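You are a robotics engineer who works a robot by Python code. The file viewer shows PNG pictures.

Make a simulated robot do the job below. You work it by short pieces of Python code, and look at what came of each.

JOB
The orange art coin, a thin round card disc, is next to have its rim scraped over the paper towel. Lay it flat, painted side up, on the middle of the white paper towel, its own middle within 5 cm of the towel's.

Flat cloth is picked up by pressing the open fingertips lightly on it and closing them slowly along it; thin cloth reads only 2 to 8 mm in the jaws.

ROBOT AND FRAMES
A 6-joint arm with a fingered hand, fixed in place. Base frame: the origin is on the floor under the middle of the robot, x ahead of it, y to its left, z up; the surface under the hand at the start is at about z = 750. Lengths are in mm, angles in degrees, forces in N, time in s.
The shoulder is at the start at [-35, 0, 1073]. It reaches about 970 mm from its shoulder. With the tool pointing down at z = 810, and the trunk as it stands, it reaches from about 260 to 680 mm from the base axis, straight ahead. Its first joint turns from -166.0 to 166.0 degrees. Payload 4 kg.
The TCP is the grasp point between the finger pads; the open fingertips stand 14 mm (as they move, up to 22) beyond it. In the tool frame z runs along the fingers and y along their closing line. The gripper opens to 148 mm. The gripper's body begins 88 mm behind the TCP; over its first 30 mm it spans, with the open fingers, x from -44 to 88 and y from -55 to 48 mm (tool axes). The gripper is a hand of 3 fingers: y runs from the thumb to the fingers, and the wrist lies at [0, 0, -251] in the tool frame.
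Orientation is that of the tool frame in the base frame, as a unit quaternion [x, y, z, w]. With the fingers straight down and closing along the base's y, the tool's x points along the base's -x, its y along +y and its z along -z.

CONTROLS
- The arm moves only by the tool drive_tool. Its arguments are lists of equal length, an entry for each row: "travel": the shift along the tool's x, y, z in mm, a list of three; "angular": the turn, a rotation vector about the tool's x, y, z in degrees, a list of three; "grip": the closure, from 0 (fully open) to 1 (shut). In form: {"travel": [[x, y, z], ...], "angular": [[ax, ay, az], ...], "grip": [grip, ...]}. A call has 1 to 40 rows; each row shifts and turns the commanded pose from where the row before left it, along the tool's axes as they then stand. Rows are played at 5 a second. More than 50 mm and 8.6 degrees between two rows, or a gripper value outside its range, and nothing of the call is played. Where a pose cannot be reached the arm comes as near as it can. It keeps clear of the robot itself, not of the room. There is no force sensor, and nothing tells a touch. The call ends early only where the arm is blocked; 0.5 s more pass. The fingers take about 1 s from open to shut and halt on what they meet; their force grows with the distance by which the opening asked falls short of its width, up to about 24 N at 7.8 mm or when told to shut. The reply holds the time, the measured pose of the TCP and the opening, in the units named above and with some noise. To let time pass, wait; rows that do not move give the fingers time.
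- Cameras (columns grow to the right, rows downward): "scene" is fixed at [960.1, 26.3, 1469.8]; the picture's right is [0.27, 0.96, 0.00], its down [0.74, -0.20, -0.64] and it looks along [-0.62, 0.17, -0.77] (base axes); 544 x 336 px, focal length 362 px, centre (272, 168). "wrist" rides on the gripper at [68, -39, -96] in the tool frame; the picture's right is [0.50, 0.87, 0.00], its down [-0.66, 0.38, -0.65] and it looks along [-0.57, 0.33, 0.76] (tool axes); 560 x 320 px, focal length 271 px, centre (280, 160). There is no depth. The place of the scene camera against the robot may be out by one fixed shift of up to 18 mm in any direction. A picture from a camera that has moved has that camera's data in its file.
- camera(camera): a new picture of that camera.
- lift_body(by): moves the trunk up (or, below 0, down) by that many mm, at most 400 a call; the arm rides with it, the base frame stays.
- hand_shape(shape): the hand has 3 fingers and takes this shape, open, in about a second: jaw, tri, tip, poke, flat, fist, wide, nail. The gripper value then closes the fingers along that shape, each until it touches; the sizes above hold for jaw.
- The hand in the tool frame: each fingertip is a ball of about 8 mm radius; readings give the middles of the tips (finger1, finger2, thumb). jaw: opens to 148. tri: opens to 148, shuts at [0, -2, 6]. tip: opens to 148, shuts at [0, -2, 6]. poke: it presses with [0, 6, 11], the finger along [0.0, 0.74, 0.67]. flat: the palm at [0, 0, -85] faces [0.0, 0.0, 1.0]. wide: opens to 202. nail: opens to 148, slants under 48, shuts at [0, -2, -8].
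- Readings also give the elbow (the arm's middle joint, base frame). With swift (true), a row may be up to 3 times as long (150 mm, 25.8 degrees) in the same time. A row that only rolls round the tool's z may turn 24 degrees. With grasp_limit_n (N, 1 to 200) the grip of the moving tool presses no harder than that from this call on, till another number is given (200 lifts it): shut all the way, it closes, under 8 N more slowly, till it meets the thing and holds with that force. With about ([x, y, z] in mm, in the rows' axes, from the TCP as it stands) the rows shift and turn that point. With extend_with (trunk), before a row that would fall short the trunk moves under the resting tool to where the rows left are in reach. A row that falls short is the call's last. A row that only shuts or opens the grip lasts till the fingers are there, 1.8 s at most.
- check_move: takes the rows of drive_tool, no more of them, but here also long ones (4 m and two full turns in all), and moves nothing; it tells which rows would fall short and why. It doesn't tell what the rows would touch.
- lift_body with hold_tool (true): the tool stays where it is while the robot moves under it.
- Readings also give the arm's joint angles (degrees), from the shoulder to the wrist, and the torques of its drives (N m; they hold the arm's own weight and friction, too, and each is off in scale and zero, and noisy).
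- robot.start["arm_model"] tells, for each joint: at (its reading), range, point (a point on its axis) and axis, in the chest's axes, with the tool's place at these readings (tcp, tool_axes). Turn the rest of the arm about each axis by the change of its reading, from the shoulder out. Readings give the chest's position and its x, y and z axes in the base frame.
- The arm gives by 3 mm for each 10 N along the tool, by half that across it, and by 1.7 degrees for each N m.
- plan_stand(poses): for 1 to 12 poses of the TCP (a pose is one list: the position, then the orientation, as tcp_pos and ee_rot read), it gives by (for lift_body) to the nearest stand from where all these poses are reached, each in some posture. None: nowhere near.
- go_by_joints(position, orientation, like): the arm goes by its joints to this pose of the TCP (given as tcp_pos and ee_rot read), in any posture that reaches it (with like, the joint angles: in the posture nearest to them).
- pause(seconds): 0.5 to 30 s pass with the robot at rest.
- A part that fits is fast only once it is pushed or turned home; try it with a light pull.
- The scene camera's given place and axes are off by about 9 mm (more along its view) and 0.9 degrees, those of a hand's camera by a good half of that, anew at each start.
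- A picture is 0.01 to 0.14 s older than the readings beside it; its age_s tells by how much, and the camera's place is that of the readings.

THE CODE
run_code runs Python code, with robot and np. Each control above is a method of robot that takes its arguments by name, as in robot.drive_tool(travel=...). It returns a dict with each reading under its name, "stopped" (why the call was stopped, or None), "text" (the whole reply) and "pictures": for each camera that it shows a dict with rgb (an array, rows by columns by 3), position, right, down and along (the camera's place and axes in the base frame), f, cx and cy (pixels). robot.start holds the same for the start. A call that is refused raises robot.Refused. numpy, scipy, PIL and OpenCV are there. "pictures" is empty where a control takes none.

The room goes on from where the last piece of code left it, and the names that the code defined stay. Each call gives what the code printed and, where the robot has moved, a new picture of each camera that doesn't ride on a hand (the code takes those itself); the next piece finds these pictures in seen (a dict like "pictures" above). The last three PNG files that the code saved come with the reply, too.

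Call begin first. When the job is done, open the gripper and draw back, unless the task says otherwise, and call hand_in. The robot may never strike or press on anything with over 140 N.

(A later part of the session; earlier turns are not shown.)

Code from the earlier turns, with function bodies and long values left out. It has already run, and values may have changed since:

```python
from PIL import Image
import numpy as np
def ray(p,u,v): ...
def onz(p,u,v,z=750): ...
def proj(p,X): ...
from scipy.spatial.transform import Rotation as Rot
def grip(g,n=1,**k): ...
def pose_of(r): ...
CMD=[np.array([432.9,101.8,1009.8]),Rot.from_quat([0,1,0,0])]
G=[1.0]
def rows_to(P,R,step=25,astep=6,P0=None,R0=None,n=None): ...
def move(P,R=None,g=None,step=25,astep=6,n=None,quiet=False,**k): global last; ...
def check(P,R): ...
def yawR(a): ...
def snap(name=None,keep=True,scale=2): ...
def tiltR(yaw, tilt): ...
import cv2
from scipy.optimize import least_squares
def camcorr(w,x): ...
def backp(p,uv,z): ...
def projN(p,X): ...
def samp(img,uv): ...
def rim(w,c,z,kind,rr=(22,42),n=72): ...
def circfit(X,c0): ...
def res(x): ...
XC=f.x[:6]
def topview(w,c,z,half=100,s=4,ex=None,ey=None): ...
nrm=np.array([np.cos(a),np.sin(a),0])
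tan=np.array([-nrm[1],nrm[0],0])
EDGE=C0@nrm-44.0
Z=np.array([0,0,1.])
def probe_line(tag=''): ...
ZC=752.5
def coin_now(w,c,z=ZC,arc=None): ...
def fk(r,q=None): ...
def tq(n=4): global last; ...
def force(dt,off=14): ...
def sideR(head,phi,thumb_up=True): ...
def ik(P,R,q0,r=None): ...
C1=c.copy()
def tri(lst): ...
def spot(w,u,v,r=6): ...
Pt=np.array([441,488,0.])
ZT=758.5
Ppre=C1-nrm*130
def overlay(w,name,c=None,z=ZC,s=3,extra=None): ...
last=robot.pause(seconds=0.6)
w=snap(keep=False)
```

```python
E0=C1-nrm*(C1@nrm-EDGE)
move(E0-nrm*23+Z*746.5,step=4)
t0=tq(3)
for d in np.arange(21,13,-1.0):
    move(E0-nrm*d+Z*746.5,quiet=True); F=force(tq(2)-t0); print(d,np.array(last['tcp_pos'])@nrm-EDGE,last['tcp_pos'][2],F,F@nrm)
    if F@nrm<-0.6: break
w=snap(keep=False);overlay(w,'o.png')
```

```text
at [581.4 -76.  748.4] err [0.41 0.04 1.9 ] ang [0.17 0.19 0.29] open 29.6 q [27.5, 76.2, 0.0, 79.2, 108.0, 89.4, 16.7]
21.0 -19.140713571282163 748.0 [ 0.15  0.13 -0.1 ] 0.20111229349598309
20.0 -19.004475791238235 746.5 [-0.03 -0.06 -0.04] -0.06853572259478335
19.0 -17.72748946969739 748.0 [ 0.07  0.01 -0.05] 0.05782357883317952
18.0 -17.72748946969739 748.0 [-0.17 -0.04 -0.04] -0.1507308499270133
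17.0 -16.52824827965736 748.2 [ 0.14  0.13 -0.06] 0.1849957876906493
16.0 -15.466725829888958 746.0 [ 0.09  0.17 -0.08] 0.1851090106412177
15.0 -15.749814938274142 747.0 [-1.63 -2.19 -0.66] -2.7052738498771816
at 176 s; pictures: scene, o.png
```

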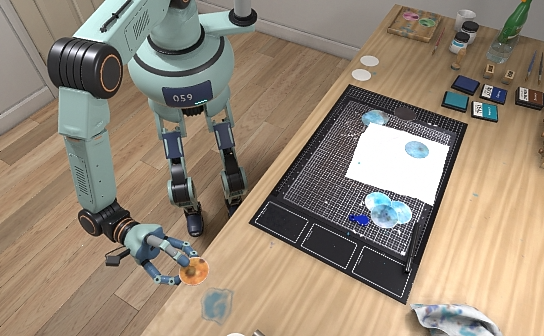

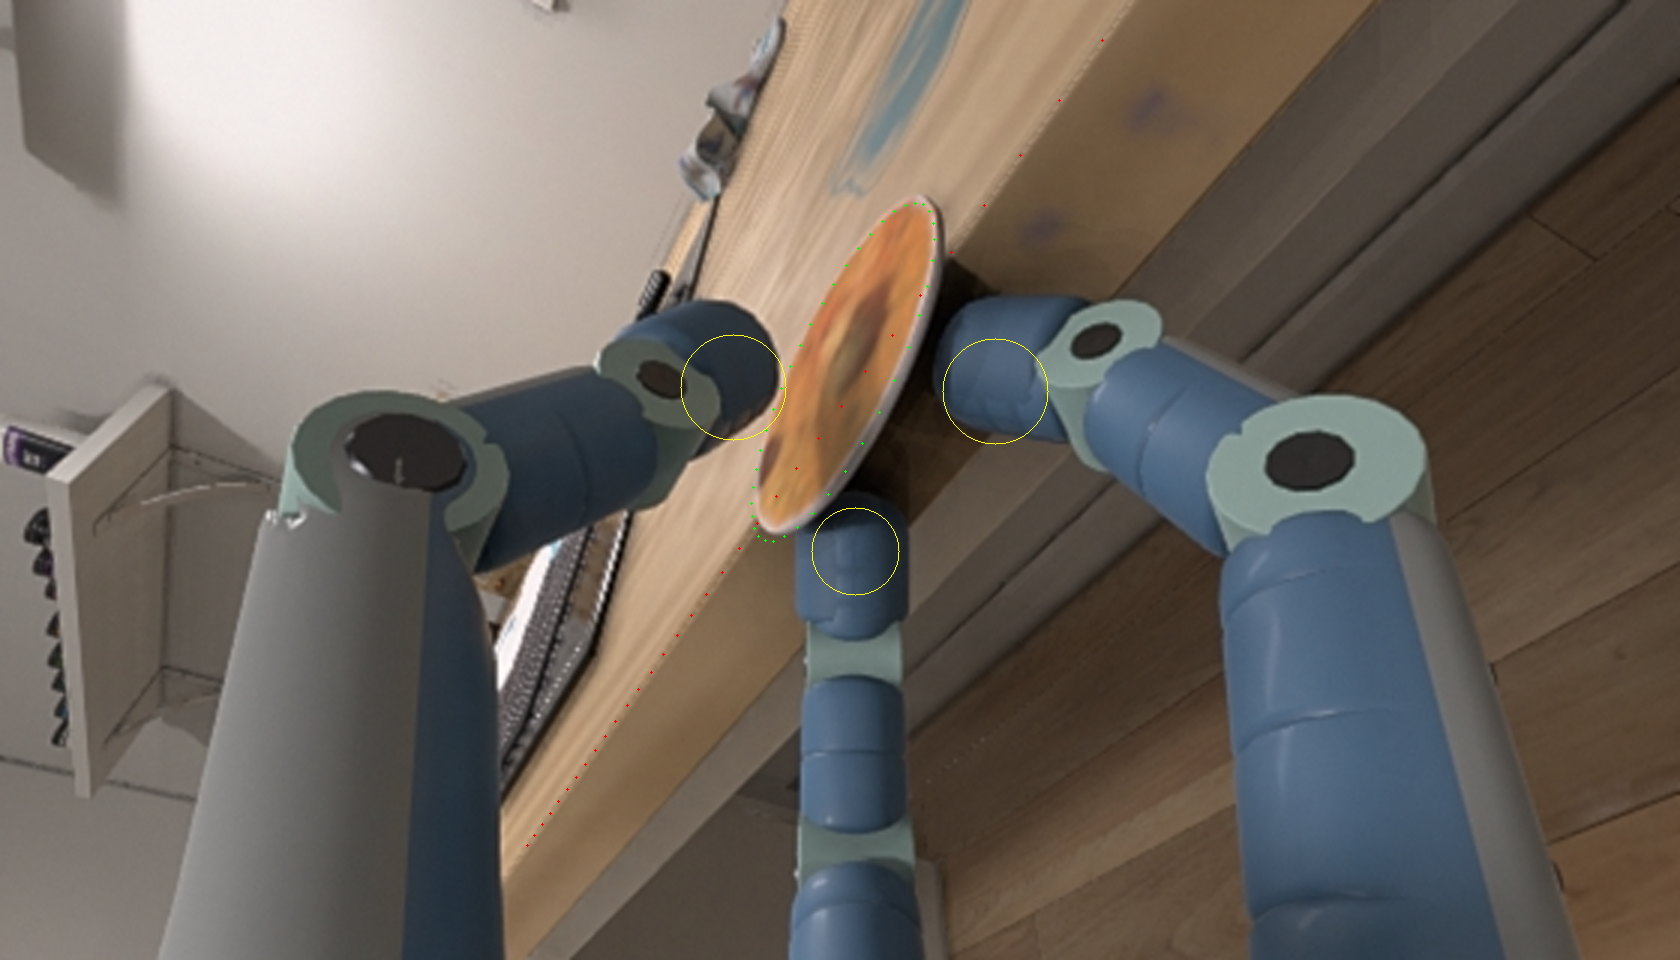

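```python
move(E0-nrm*16.8+Z*746.5)
move(E0-nrm*16.8+Z*747.3)
move(CMD[0],g=0.85,n=3,grasp_limit_n=6)
move(CMD[0],g=0.89,n=3); print(force(tq(2)-t0),last['fingertips'],last['tcp_pos'])
w=snap(keep=False);overlay(w,'o.png')
```

```text
at [587.  -70.9 746.9] err [1.64 0.75 0.4 ] ang [0.09 0.22 0.26] open 29.1 q [26.8, 76.4, 0.0, 78.6, 108.6, 89.0, 17.1]
at [586.  -71.3 747.2] err [ 0.64  0.35 -0.1 ] ang [0.09 0.22 0.26] open 29.1 q [26.8, 76.2, 0.0, 78.8, 108.6, 89.0, 17.0]
at [586.  -71.3 747.2] err [ 0.64  0.35 -0.1 ] ang [0.09 0.22 0.26] open 23.0 q [26.8, 76.2, 0.0, 78.7, 108.6, 89.0, 17.1]
at [586.  -71.3 747.2] err [ 0.64  0.35 -0.1 ] ang [0.09 0.22 0.26] open 14.6 q [26.8, 76.2, 0.0, 78.7, 108.6, 89.0, 17.0]
[-0.03  0.   -0.05] [[13.8, 8.3, 6.1], [-14.1, 8.0, 6.4], [0.2, -16.0, 6.6]] [586.0, -71.3, 747.2]
at 181 s; pictures: scene, o.png
```

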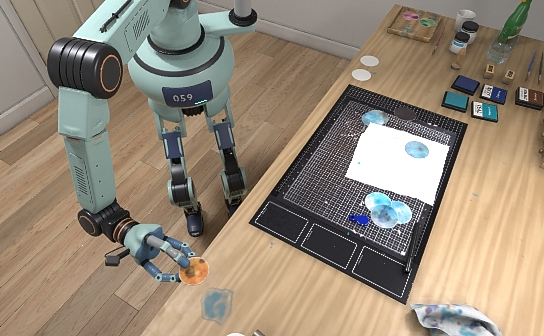

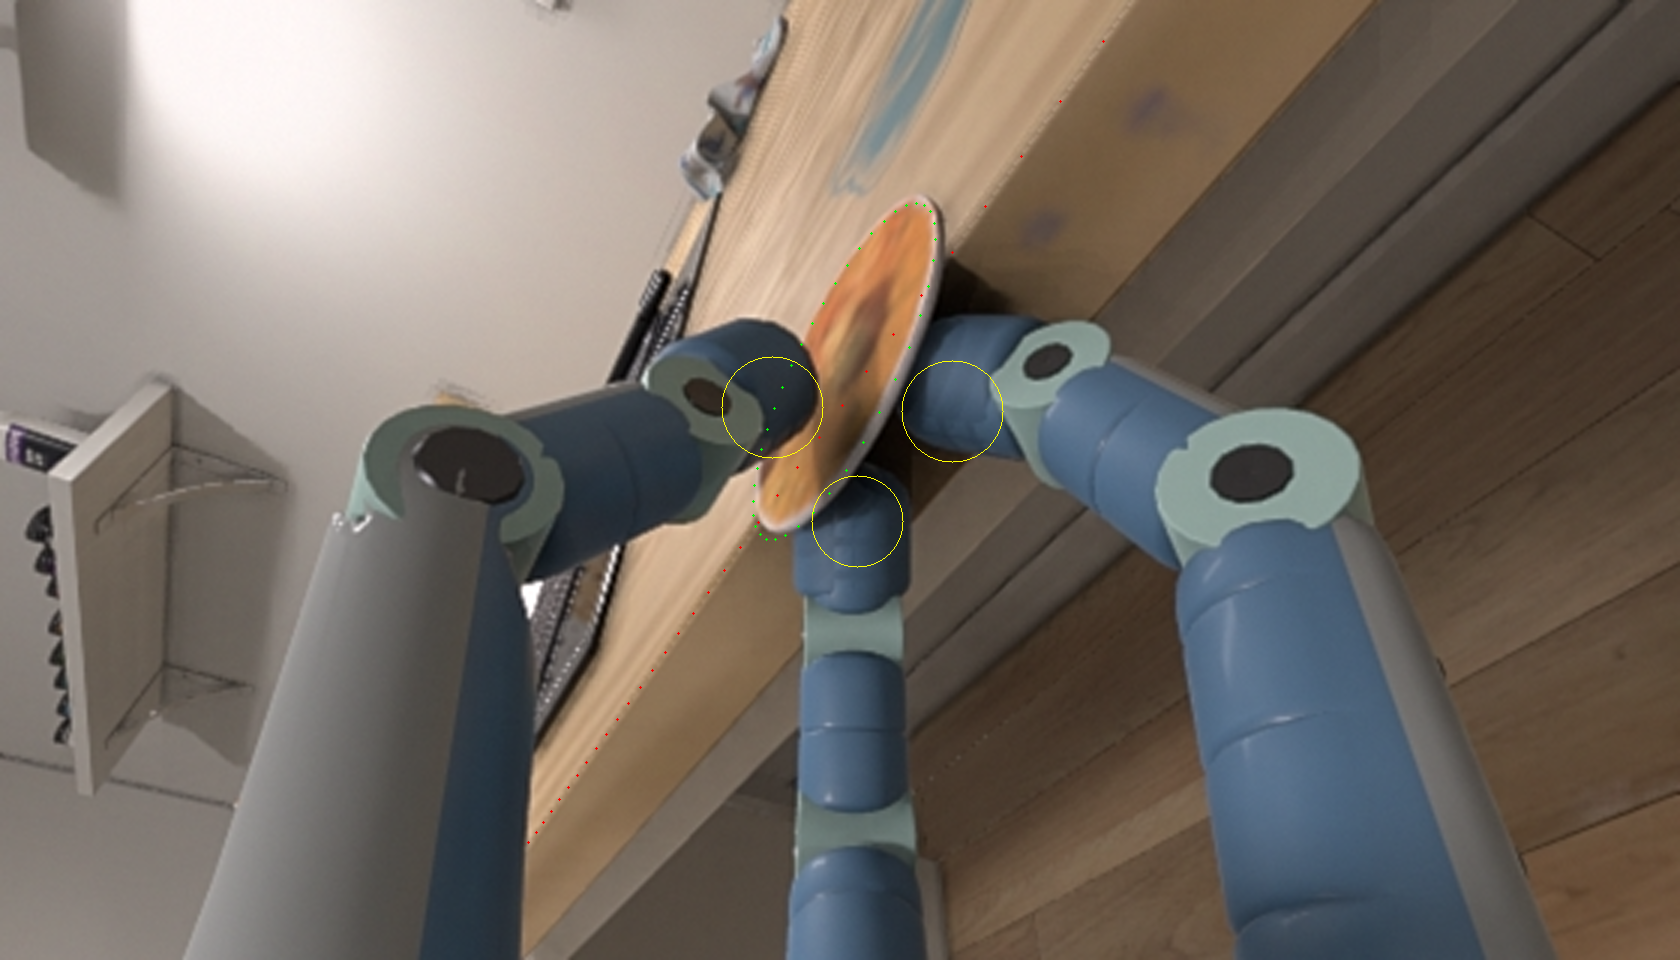

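```python
move(E0-nrm*16.8+Z*748.6)
G[0]=1.0
last=grip(1.0,1,grasp_limit_n=6); last=robot.pause(seconds=1.0)
print(last['text']);print(force(tq(2)-t0))
w=snap(keep=False);overlay(w,'o.png')
```

```text
at [586.7 -72.3 749.8] err [ 1.34 -0.65  1.2 ] ang [0.09 0.22 0.26] open 15.0 q [26.8, 76.1, 0.0, 78.9, 108.6, 89.0, 17.0]
time: 183.0
tcp_pos: [586.7, -72.4, 749.8]
ee_rot: [0.654, -0.27, 0.267, -0.654]
opening: 0.0
shape: jaw
fingertips: [[7.4, 4.9, 5.6], [-6.0, 5.7, 5.2], [0.1, -8.3, 6.1]]
joint angles: [26.8, 76.1, 0.0, 78.9, 108.6, 89.0, 17.0]
joint torques: [2.26, -30.88, 0.71, -3.24, 0.29, 1.12, -0.06]
elbow: [302.1, -169.6, 1070.5]
trunk travel left (down, up): [-225.0, 92.0]
chest position: [-63.6, -0.0, 1078.3]
chest axes: [[0.9857, 0.0, -0.1686], [0.0, 1.0, 0.0], [0.1686, 0.0, 0.9857]]
[-0.06 -0.04  0.14]
at 184 s; pictures: scene, o.png
```

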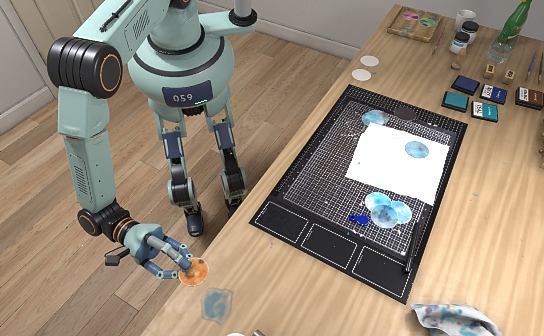

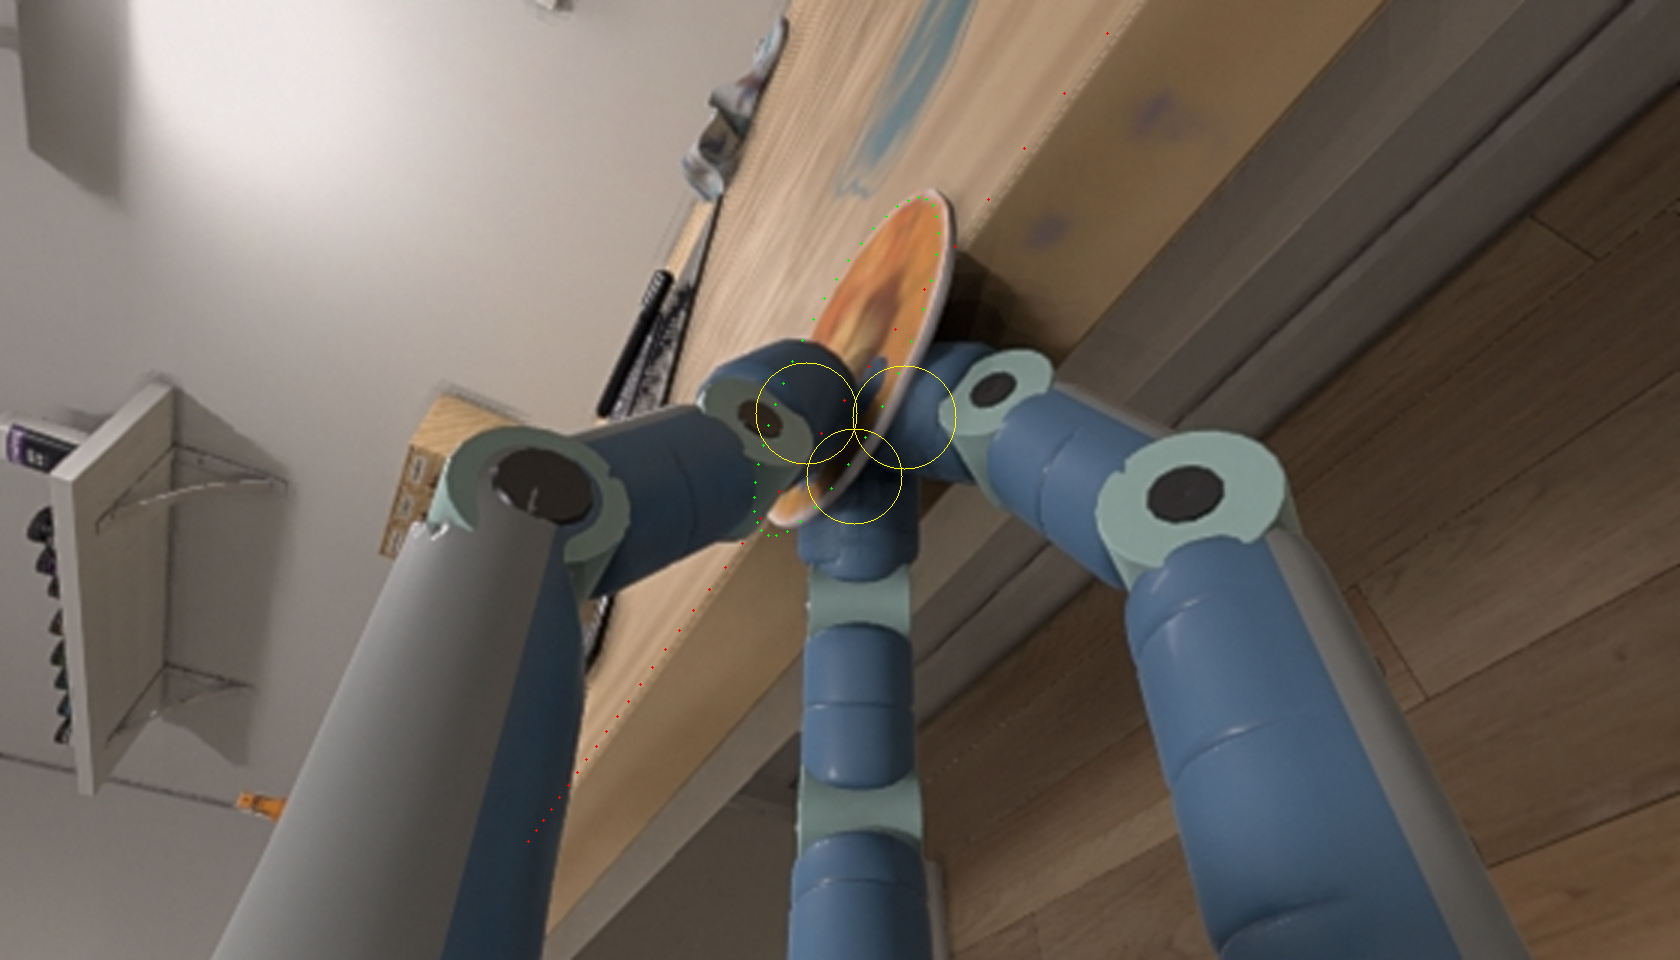

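```python
wA=w
move(CMD[0]+Z*5,step=1.5); last=robot.pause(seconds=0.5); wB=snap(keep=False); print(last['fingertips'])
last=robot.pause(seconds=4); wC=snap(keep=False); print(last['fingertips'])
def crop(w,s=5): return cv2.resize(w['rgb'][40:210,220:340],None,fx=s*0.8,fy=s*0.8,interpolation=cv2.INTER_CUBIC)
Image.fromarray(np.hstack([crop(x) for x in (wA,wB,wC)])).save('o.png')
```

```text
at [586.3 -71.7 754.9] err [ 0.94 -0.05  1.3 ] ang [0.09 0.22 0.26] open 0.0 q [26.9, 75.2, 0.0, 79.8, 108.5, 89.0, 17.0]
[[6.3, 3.5, 6.1], [-7.1, 3.0, 6.1], [0.4, -8.9, 6.3]]
[[6.3, 3.5, 5.7], [-7.1, 3.0, 6.1], [0.4, -8.9, 6.3]]
at 190 s; pictures: scene, o.png
```

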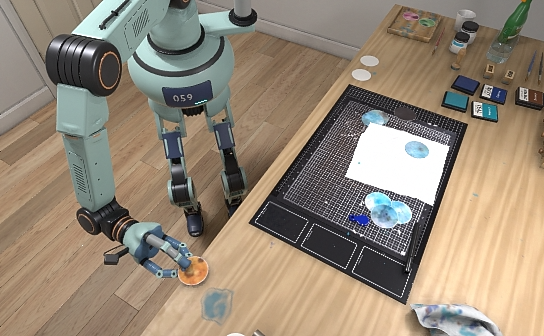

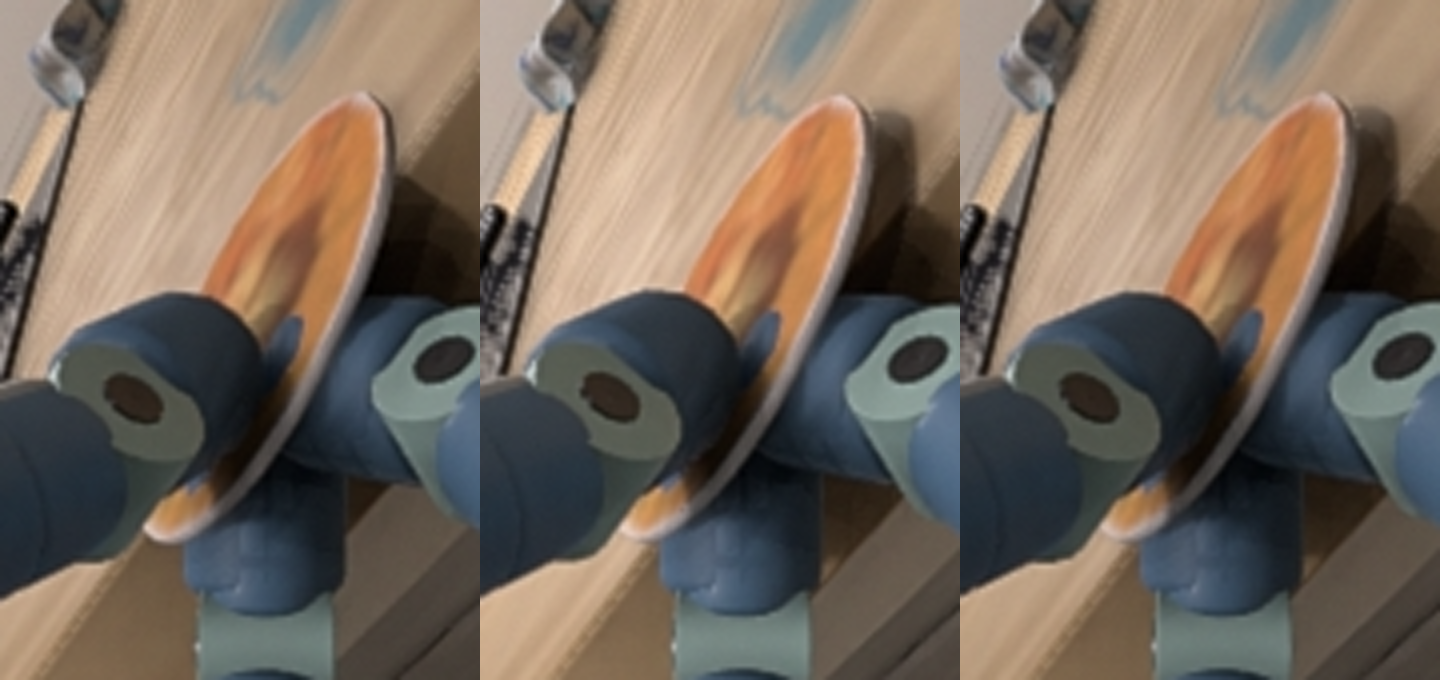

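```python
move(E0-nrm*16.8+Z*780,step=5)
move(E0+nrm*5+Z*815,step=7)
move(E0+nrm*35+Z*840,sideR(45.1,20),step=8,astep=3)
last=robot.pause(seconds=0.5); wD=snap('v1.png',keep=False)
way=[(np.array([545,170,845.]),sideR(62,30)),(np.array([440,470,835.]),sideR(75,45))]
T_=[];A_=[];P0,R0=CMD
q=last['joint angles']
for P,R in way:
    t,a=rows_to(P,R,50,8,P0,R0);T_+=t;A_+=a
    for s in (0.25,0.5,0.75,1):
        q,e=ik(P0+(P-P0)*s,R0*Rot.from_rotvec((R0.inv()*R).as_rotvec()*s),q);print(q,round(e,1))
    P0,R0=P,R
print(robot.check_move(travel=T_,angular=A_,grip=[1]*len(T_))['text'])
```

```text
at [586.2 -70.9 780. ] err [0.84 0.75 0.  ] ang [0.09 0.22 0.26] open 0.4 q [27.1, 71.2, 0.0, 83.6, 108.4, 89.0, 17.2]
at [601.8 -55.3 816. ] err [1.05 0.91 1.  ] ang [0.09 0.22 0.26] open 0.4 q [25.2, 66.4, 0.0, 86.5, 110.0, 87.6, 18.8]
at [622.7 -35.4 841.5] err [ 0.77 -0.44  1.5 ] ang [ 0.25 -0.05  0.14] open 0.4 q [21.7, 52.2, 0.0, 92.9, 103.5, 65.3, 27.8]
[ 17.61  48.85   0.    98.37 103.1   62.78  25.34] 0.0
[ 13.04  46.     0.   102.4  102.74  60.02  24.09] 0.0
[  8.    43.55   0.   105.39 102.42  56.86  23.78] 0.0
[  2.55  41.53   0.   107.3  101.92  53.39  24.55] 0.0
[ -6.74  39.37   0.   109.76 106.02  46.47  23.95] 0.0
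[-16.4   38.54   0.   109.29 108.78  38.96  25.8 ] 0.0
[-25.87  39.22   0.   105.76 108.08  31.03  31.44] 0.0
[-34.64  41.54   0.    99.05  99.79  23.4   44.4 ] 0.0
every row is in reach
fingertips at the last pose, as now bent (base frame): [[446.0, 469.0, 829.0], [432.0, 473.0, 829.0], [441.0, 480.0, 838.0]]
at 195 s; pictures: scene, v1.png
```

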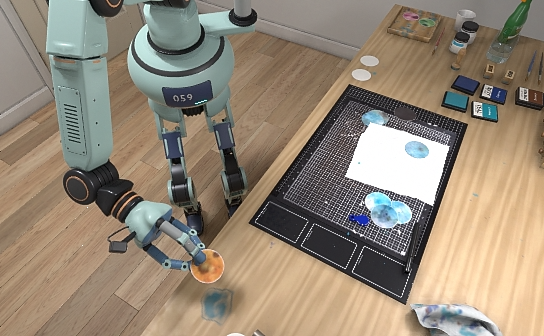

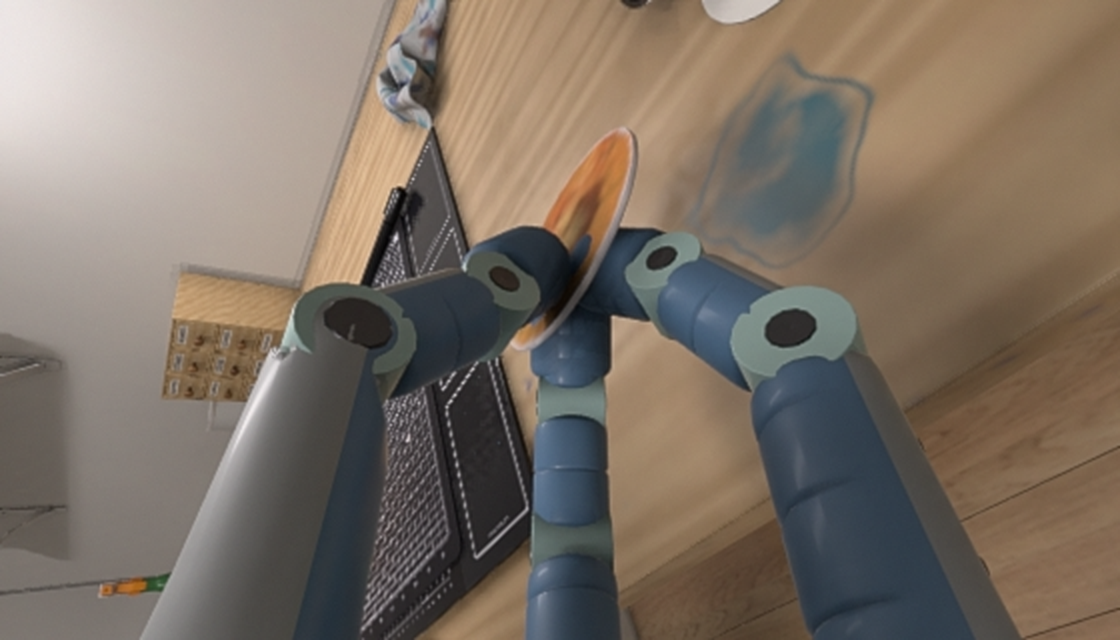

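```python
for P,R in way: move(P,R,step=14,astep=2)
last=robot.pause(seconds=0.5); wE=snap('v1.png',keep=False)
def toolcam(w):
    wc=camcorr(w,XC);P,R=w['tcp'];o=dict(wc);Ri=R.inv()
    o['position']=Ri.apply(wc['position']-P)
    for k in('right','down','along'):o[k]=Ri.apply(wc[k])
    return o
tc=toolcam(wE);print(tc['position'])
er=np.array([np.cos(np.radians(30)),0.5,0]);es=np.array([0.5,-np.cos(np.radians(30)),0])
for nme,(u,v),off,rad in (('dist .89',(1047/3,360/3),9,9),('mid .89',(1252/3,473/3),10,11),('dist .8',(1100/3,339/3),9,9),('mid .8',(1319/3,458/3),10,11),('dist .5',(841/2,188/2),9,9),('mid .5',(993/2,295/2),10,11)):
    o,d=ray(tc,u,v);X=o+d*(off-o@es)/(d@es);r_=X@er
    print(nme,'r',round(r_,1),'z',round(X[2],1),[round((r_*0.5+ off*0.87)*np.cos(np.radians(ph))+X[2]*np.sin(np.radians(ph))+rad*np.hypot(0.5*np.cos(np.radians(ph)),np.sin(np.radians(ph))),1) for ph in (25,30,35,40,45,55)])
print('tip',[round(7*np.cos(np.radians(ph))+6*np.sin(np.radians(ph))+9,1) for ph in (25,30,35,40,45,55)])
```

```text
at [546.5 168.8 844.5] err [ 1.5 -1.2 -0.5] ang [0.07 0.09 0.28] open 0.4 q [2.7, 41.6, 0.0, 106.8, 101.0, 53.5, 25.2]
at [437.9 470.1 834.9] err [-2.1  0.1 -0.1] ang [ 0.04 -0.17  0.38] open 1.1 q [-34.7, 41.4, 0.0, 99.3, 99.7, 23.5, 44.0]
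[ 70.38 -42.51 -96.6 ]
dist .89 r 33.8 z -8.6 [np.float64(24.4), np.float64(23.1), np.float64(21.7), np.float64(20.2), np.float64(18.6), np.float64(15.0)]
mid .89 r 48.1 z -39.6 [np.float64(19.7), np.float64(15.8), np.float64(11.8), np.float64(7.8), np.float64(3.8), np.float64(-4.2)]
dist .8 r 40.7 z -9.0 [np.float64(27.3), np.float64(25.8), np.float64(24.3), np.float64(22.5), np.float64(20.7), np.float64(16.6)]
mid .8 r 53.5 z -40.7 [np.float64(21.7), np.float64(17.6), np.float64(13.5), np.float64(9.2), np.float64(5.0), np.float64(-3.4)]
dist .5 r 59.1 z -11.6 [np.float64(34.6), np.float64(32.6), np.float64(30.3), np.float64(27.9), np.float64(25.4), np.float64(19.8)]
mid .5 r 64.6 z -45.3 [np.float64(24.8), np.float64(20.1), np.float64(15.4), np.float64(10.5), np.float64(5.7), np.float64(-4.0)]
tip [np.float64(17.9), np.float64(18.1), np.float64(18.2), np.float64(18.2), np.float64(18.2), np.float64(17.9)]
at 204 s; pictures: scene, v1.png
```

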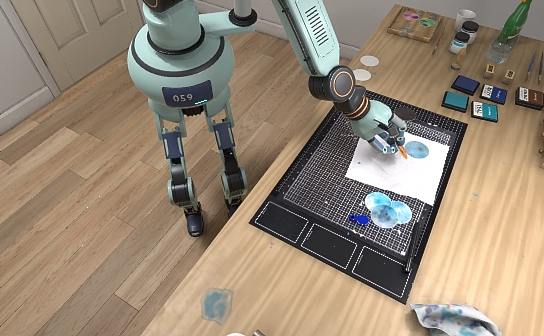

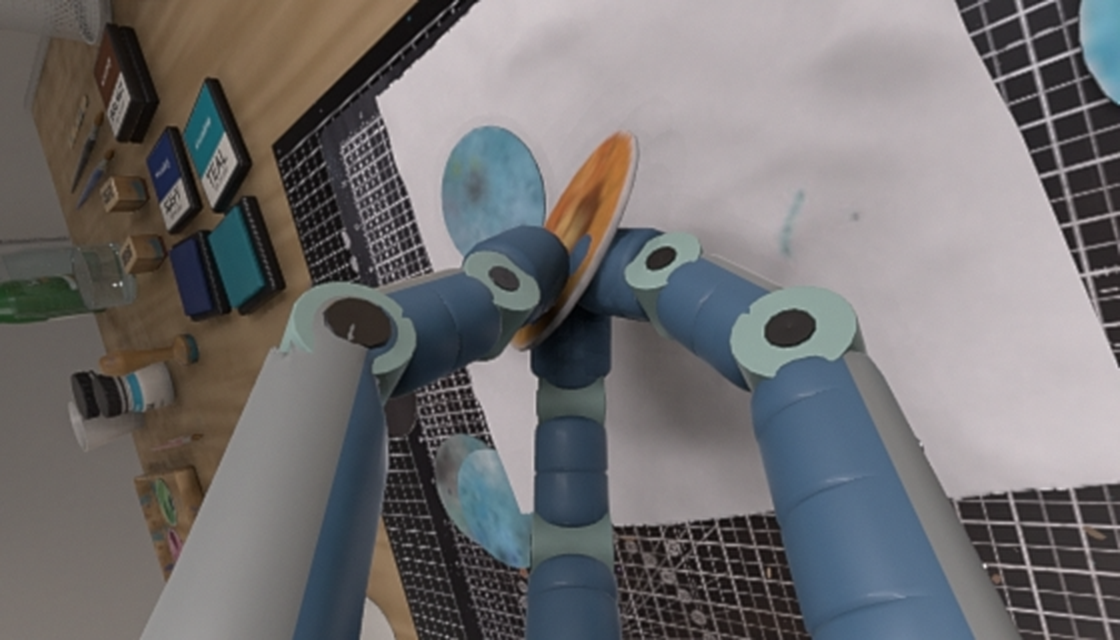

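```python
Rp=sideR(75,38)
move([439.5,483,812],Rp,step=6,astep=2);last=robot.pause(seconds=0.6)
w=snap(keep=False);tc=toolcam(w)
def coin_pts(x,n=60):
    a=np.linspace(0,2*np.pi,n,endpoint=False)
    R=Rot.from_euler('xz',x[3:5],degrees=True)
    return np.array(x[:3])+R.apply(np.c_[31.5*np.cos(a),0*a,31.5*np.sin(a)])
def show_coin(w,x,name):
    s=8;im=cv2.resize(w['rgb'][40:210,220:340],None,fx=s,fy=s,interpolation=cv2.INTER_CUBIC)
    if x is not None:
        for u,v in (projN(toolcam(w),coin_pts(x))-[220,40])*s: cv2.circle(im,(int(u),int(v)),2,(0,255,0),-1)
    Image.fromarray(im).save(name)
show_coin(w,[0,-2.5,25,0,0],'o.png')
```

```text
at [438.9 483.1 812.3] err [-0.6  0.1  0.3] ang [-0.04 -0.29  0.42] open 1.2 q [-33.8, 46.2, 0.0, 99.5, 116.9, 31.4, 25.9]
at 206 s; pictures: scene, o.png
```

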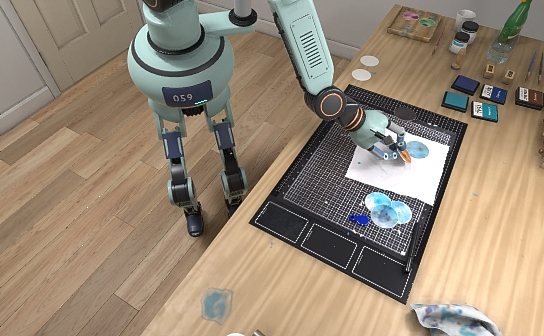

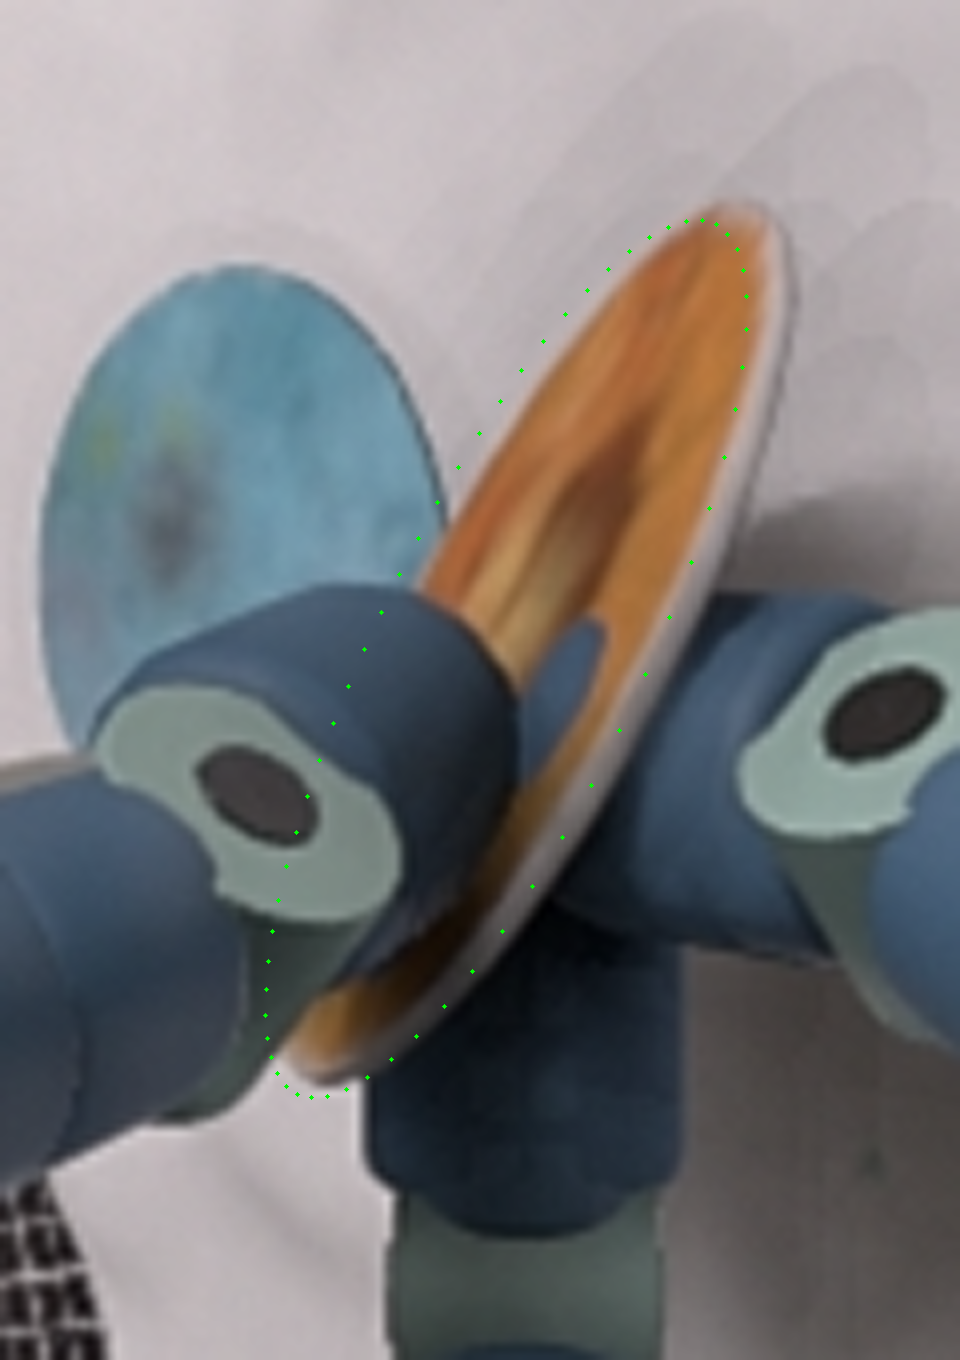

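```python
px=np.array([(420,578),(470,484),(530,385),(600,292),(660,235),(730,203),(768,225),(783,300),(768,400),(735,510),(690,625),(630,745),(560,860),(490,950),(410,1035),(340,1074),(300,1072),(280,1050)])/8+[220,40]
def rs(x):
    uv=projN(tc,coin_pts(x,1500));d=np.linalg.norm(px[:,None]-uv[None],axis=2).min(1)
    return np.r_[d,(x[0])/10,(x[2]-25)/10]
f=least_squares(rs,[1,-1,25.5,-2,1],diff_step=None,x_scale=1,method='trf',jac='3-point');print(f.x,f.cost)
xcoin=f.x
P,R=w['tcp'];X=P+R.apply(coin_pts(xcoin));i=X[:,2].argmin();print('lowest',X[i],'centre',X.mean(0))
zt=CMD[0][2]-(X[i,2]-1.6-ZT);print('touch at',zt)
ims=[crop(w)]
for dz in (3,0,-2):
    move([439.5,483,zt+dz],step=3);last=robot.pause(seconds=0.5);ims.append(crop(snap(keep=False)))
Image.fromarray(np.hstack(ims)).save('o.png')
```

```text
[ 2.23 -2.   24.54 -1.09  1.01] 1.226426092538609
lowest [452.45 525.88 778.74] centre [446.2  502.23 798.59]
touch at 793.35698794423
at [437.  483.  797.2] err [-2.5   0.    0.84] ang [-0.04 -0.29  0.42] open 1.2 q [-33.7, 48.2, 0.0, 98.9, 118.8, 32.1, 23.7]
at [437.7 481.5 793.8] err [-1.8  -1.5   0.44] ang [-0.04 -0.29  0.42] open 1.2 q [-33.7, 48.6, 0.0, 98.7, 119.1, 32.2, 23.2]
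at [438.2 481.5 791.6] err [-1.3  -1.5   0.24] ang [-0.04 -0.29  0.42] open 1.2 q [-33.7, 48.9, 0.0, 98.6, 119.3, 32.3, 23.0]
at 210 s; pictures: scene, o.png
```

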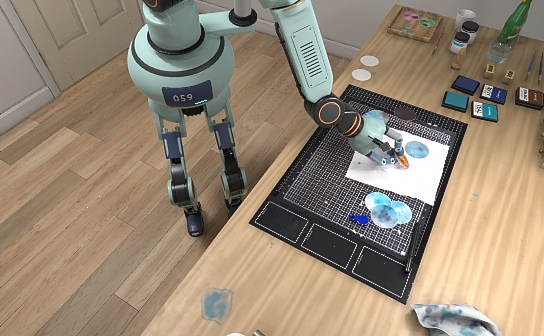

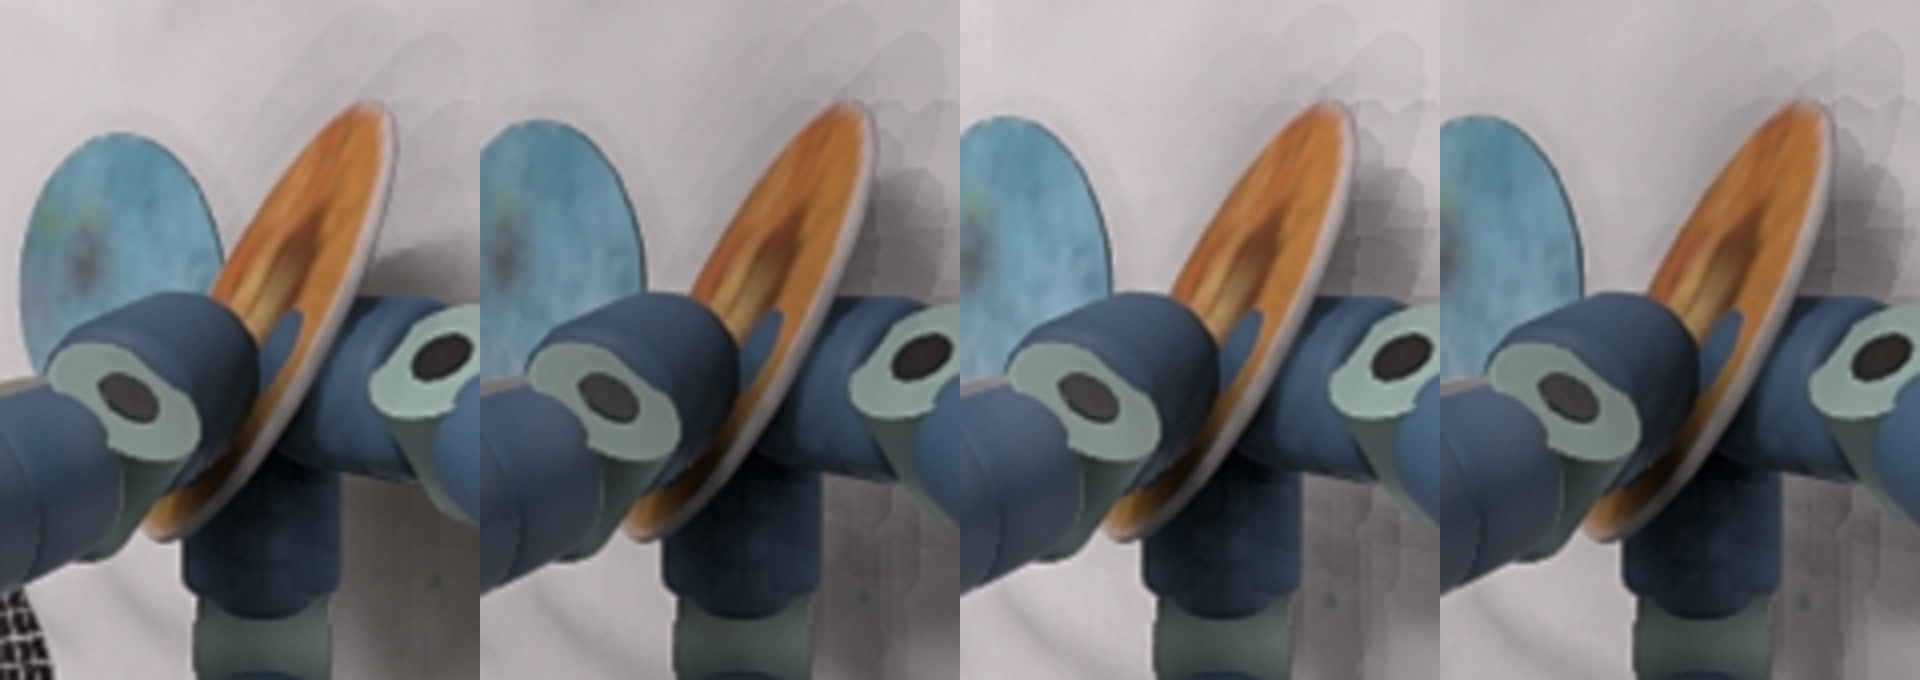

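```python
hp=np.array([np.cos(np.radians(75)),np.sin(np.radians(75)),0])
t1=tq(2)
move(CMD[0]-Z*3-hp*1.5,step=1.5);print(force(tq(2)-t1,off=50))
w=snap(keep=False);show_coin(w,xcoin,'o.png')
```

```text
at [437.  481.1 789.3] err [-2.11 -0.45  0.94] ang [ 0.01 -0.3   0.4 ] open 1.2 q [-33.5, 49.2, 0.0, 98.7, 119.7, 32.6, 22.4]
[ 0.11 -0.09  0.46]
at 213 s; pictures: scene, o.png
```

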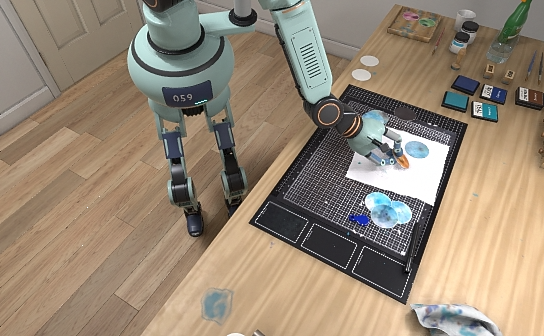

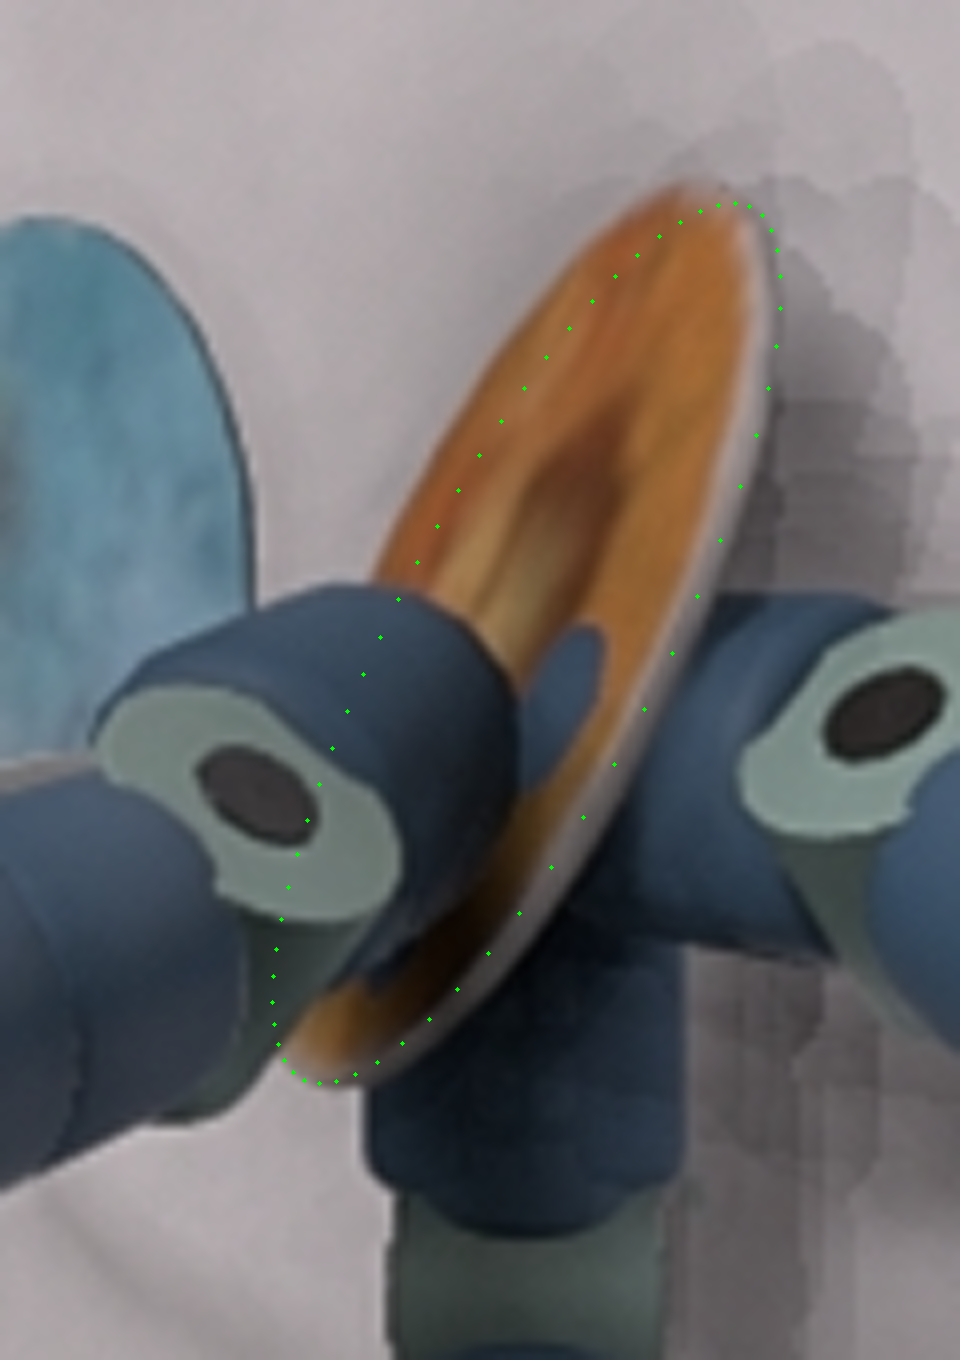

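```python
G[0]=0.89
last=robot.drive_tool(travel=[[0,0,0]]*3,angular=[[0,0,0]]*3,grip=[0.96,0.925,0.89]);last=robot.pause(seconds=0.7)
print(last['opening'],last['fingertips'])
w=snap('v1.png',keep=False)
```

```text
16.9 [[14.2, 7.7, 5.5], [-13.9, 8.5, 6.3], [0.8, -16.1, 6.2]]
at 215 s; pictures: scene, v1.png
```

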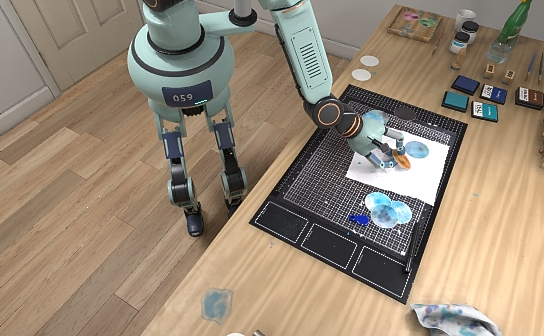

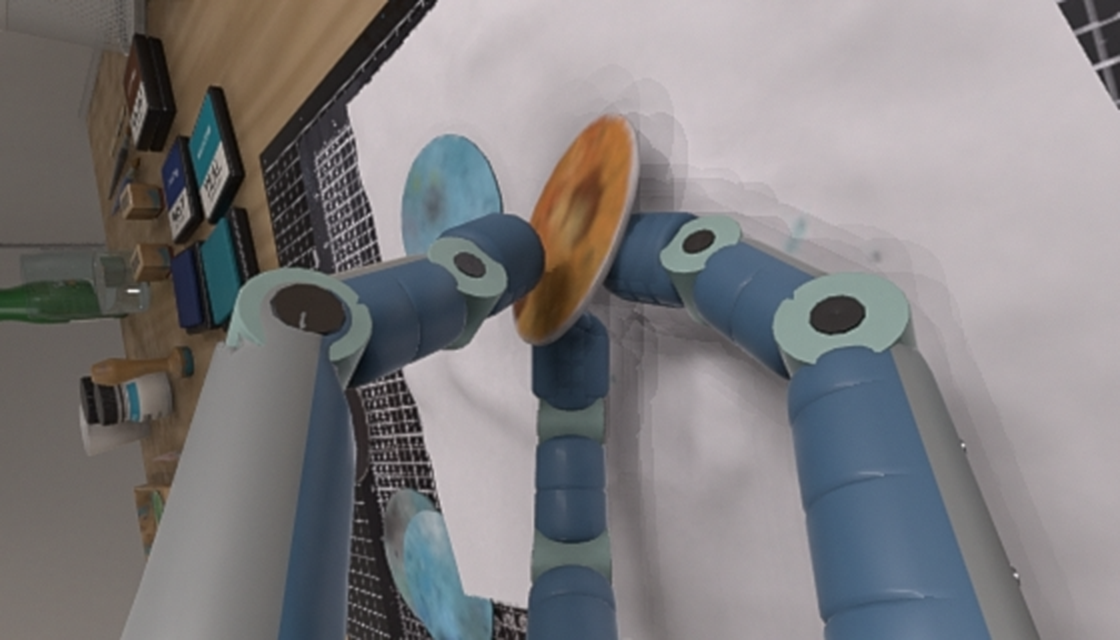

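```python
t1=tq(2);ims=[]
for dz in (3,2,1.5):
    move(CMD[0]-Z*dz-hp*dz*0.45,step=1);F=force(tq(2)-t1);print(F)
    if F[2]>0.6: move(CMD[0]+Z*1.5);break
ims.append(snap(keep=False)['rgb'])
for i in range(3):
    move(CMD[0]-hp*6,step=1);last=robot.pause(seconds=0.5);ims.append(snap(keep=False)['rgb'])
Image.fromarray(np.vstack([np.hstack(ims[0:2]),np.hstack(ims[2:4])])).resize((1680,960),Image.LANCZOS).save('m.png')
```

```text
at [435.4 479.5 785.8] err [-3.36 -0.75  0.44] ang [ 0.01 -0.3   0.4 ] open 16.9 q [-33.4, 49.5, 0.0, 98.8, 120.0, 32.8, 21.9]
[ 0.33  0.54 -0.49]
at [436.  477.8 783.1] err [-2.53 -1.58 -0.26] ang [ 0.01 -0.3   0.4 ] open 16.9 q [-33.3, 49.7, 0.0, 98.8, 120.2, 33.0, 21.5]
[ 0.44  0.54 -0.48]
at [436.  479.6 782. ] err [-2.35  0.87  0.14] ang [ 0.01 -0.3   0.4 ] open 16.9 q [-33.3, 49.8, 0.0, 98.8, 120.3, 33.0, 21.4]
[ 0.17  0.31 -0.33]
at [434.7 472.7 782.4] err [-2.1  -0.23  0.54] ang [ 0.01 -0.3   0.4 ] open 16.9 q [-32.8, 49.5, 0.0, 99.8, 120.7, 33.6, 20.5]
at [434.6 467.  781. ] err [-0.65 -0.13 -0.86] ang [ 0.01 -0.3   0.4 ] open 16.9 q [-32.4, 49.2, 0.0, 100.7, 120.8, 34.1, 19.8]
at [433.4 461.4 781.6] err [-0.3   0.06 -0.26] ang [ 0.01 -0.3   0.4 ] open 16.9 q [-31.9, 48.8, 0.0, 101.7, 121.0, 34.6, 19.2]
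at 228 s; pictures: scene, m.png
```

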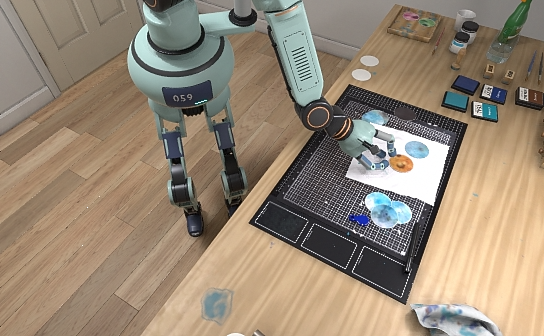

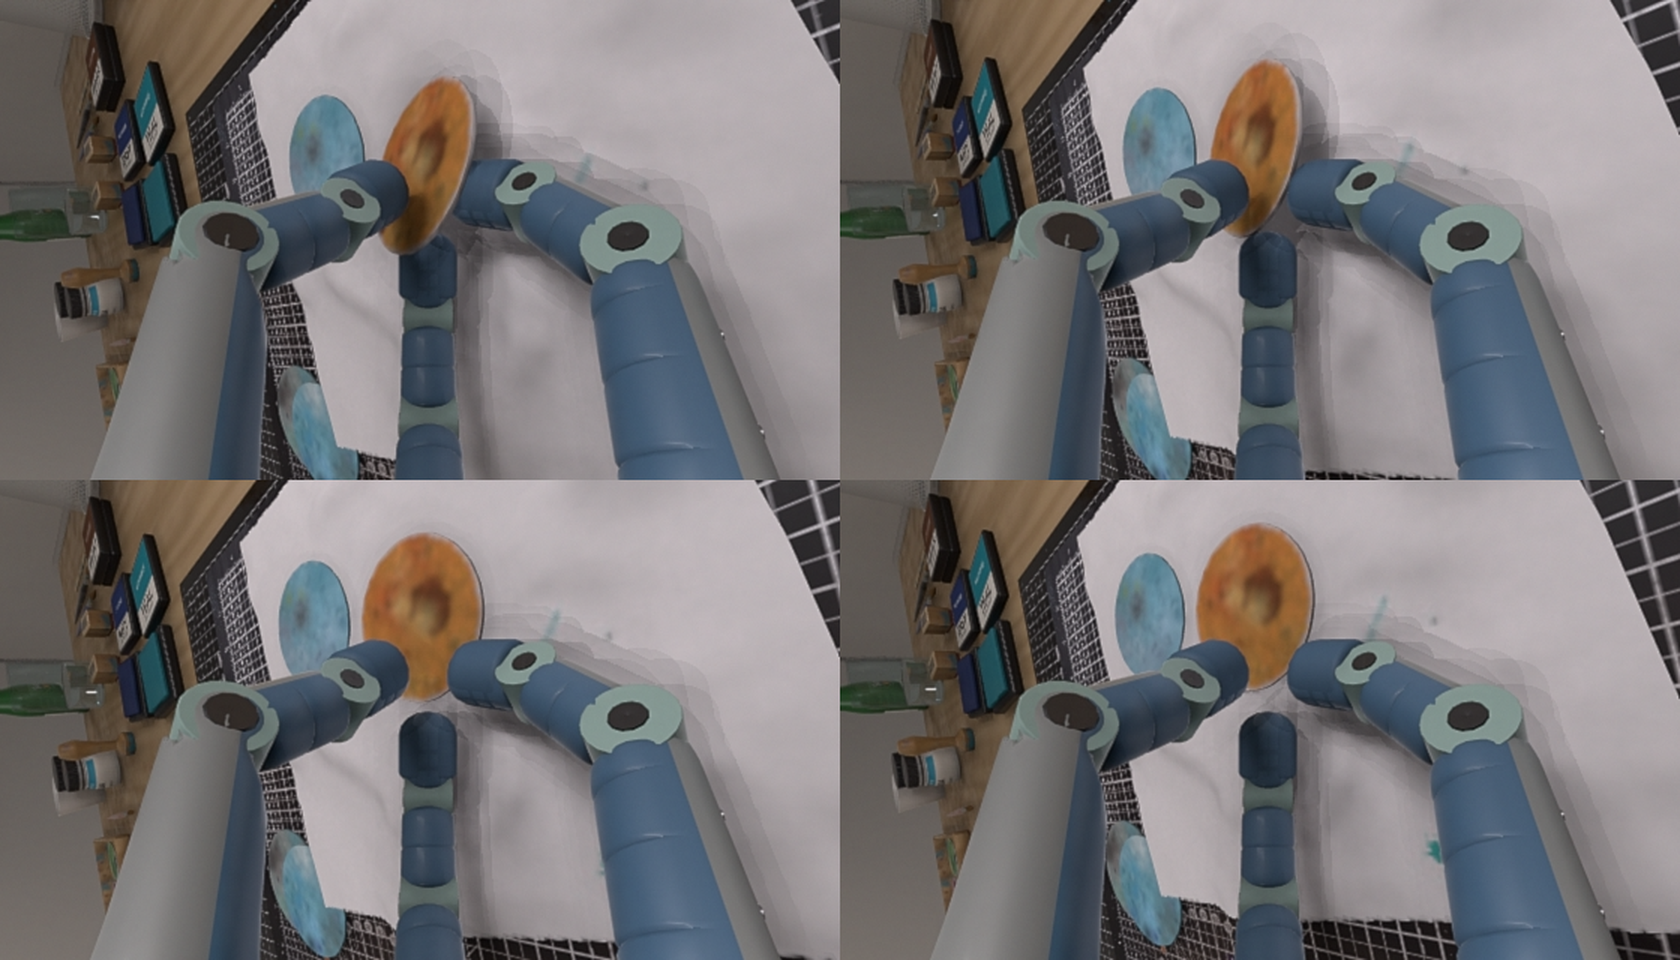

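```python
move(CMD[0]-hp*15+Z*15,step=4)
move(CMD[0]-hp*10+Z*100,step=15)
Rl=sideR(85,70);Pl=np.array([425,450,900.])
print(check(Pl,Rl)[:80])
move(Pl,Rl,g=0.0,astep=4);last=robot.pause(seconds=1.5)
w=snap('v1.png',keep=False)
Image.fromarray(topview(camcorr(w,XC),[430,510],756,half=170,s=3)).save('tv2.png')
```

```text
at [427.9 444.8 796.9] err [-1.91 -2.05  0.04] ang [ 0.01 -0.25  0.3 ] open 16.9 q [-30.9, 45.8, 0.0, 105.1, 120.3, 35.2, 18.9]
at [425.3 437.5 896.9] err [-1.93  0.31  0.04] ang [ 0.01 -0.3   0.4 ] open 17.0 q [-31.2, 32.2, 0.0, 109.6, 107.9, 31.3, 34.0]
every row is in reach
fingertips at the last pose, as now bent (base frame): [[4
at [422.4 450.5 900.6] err [-2.6  0.5  0.6] ang [-0.07 -0.22  0.31] open 147.2 q [-40.2, 35.6, 0.0, 85.1, 12.8, 38.5, 124.5]
at 235 s; pictures: scene, v1.png, tv2.png
```

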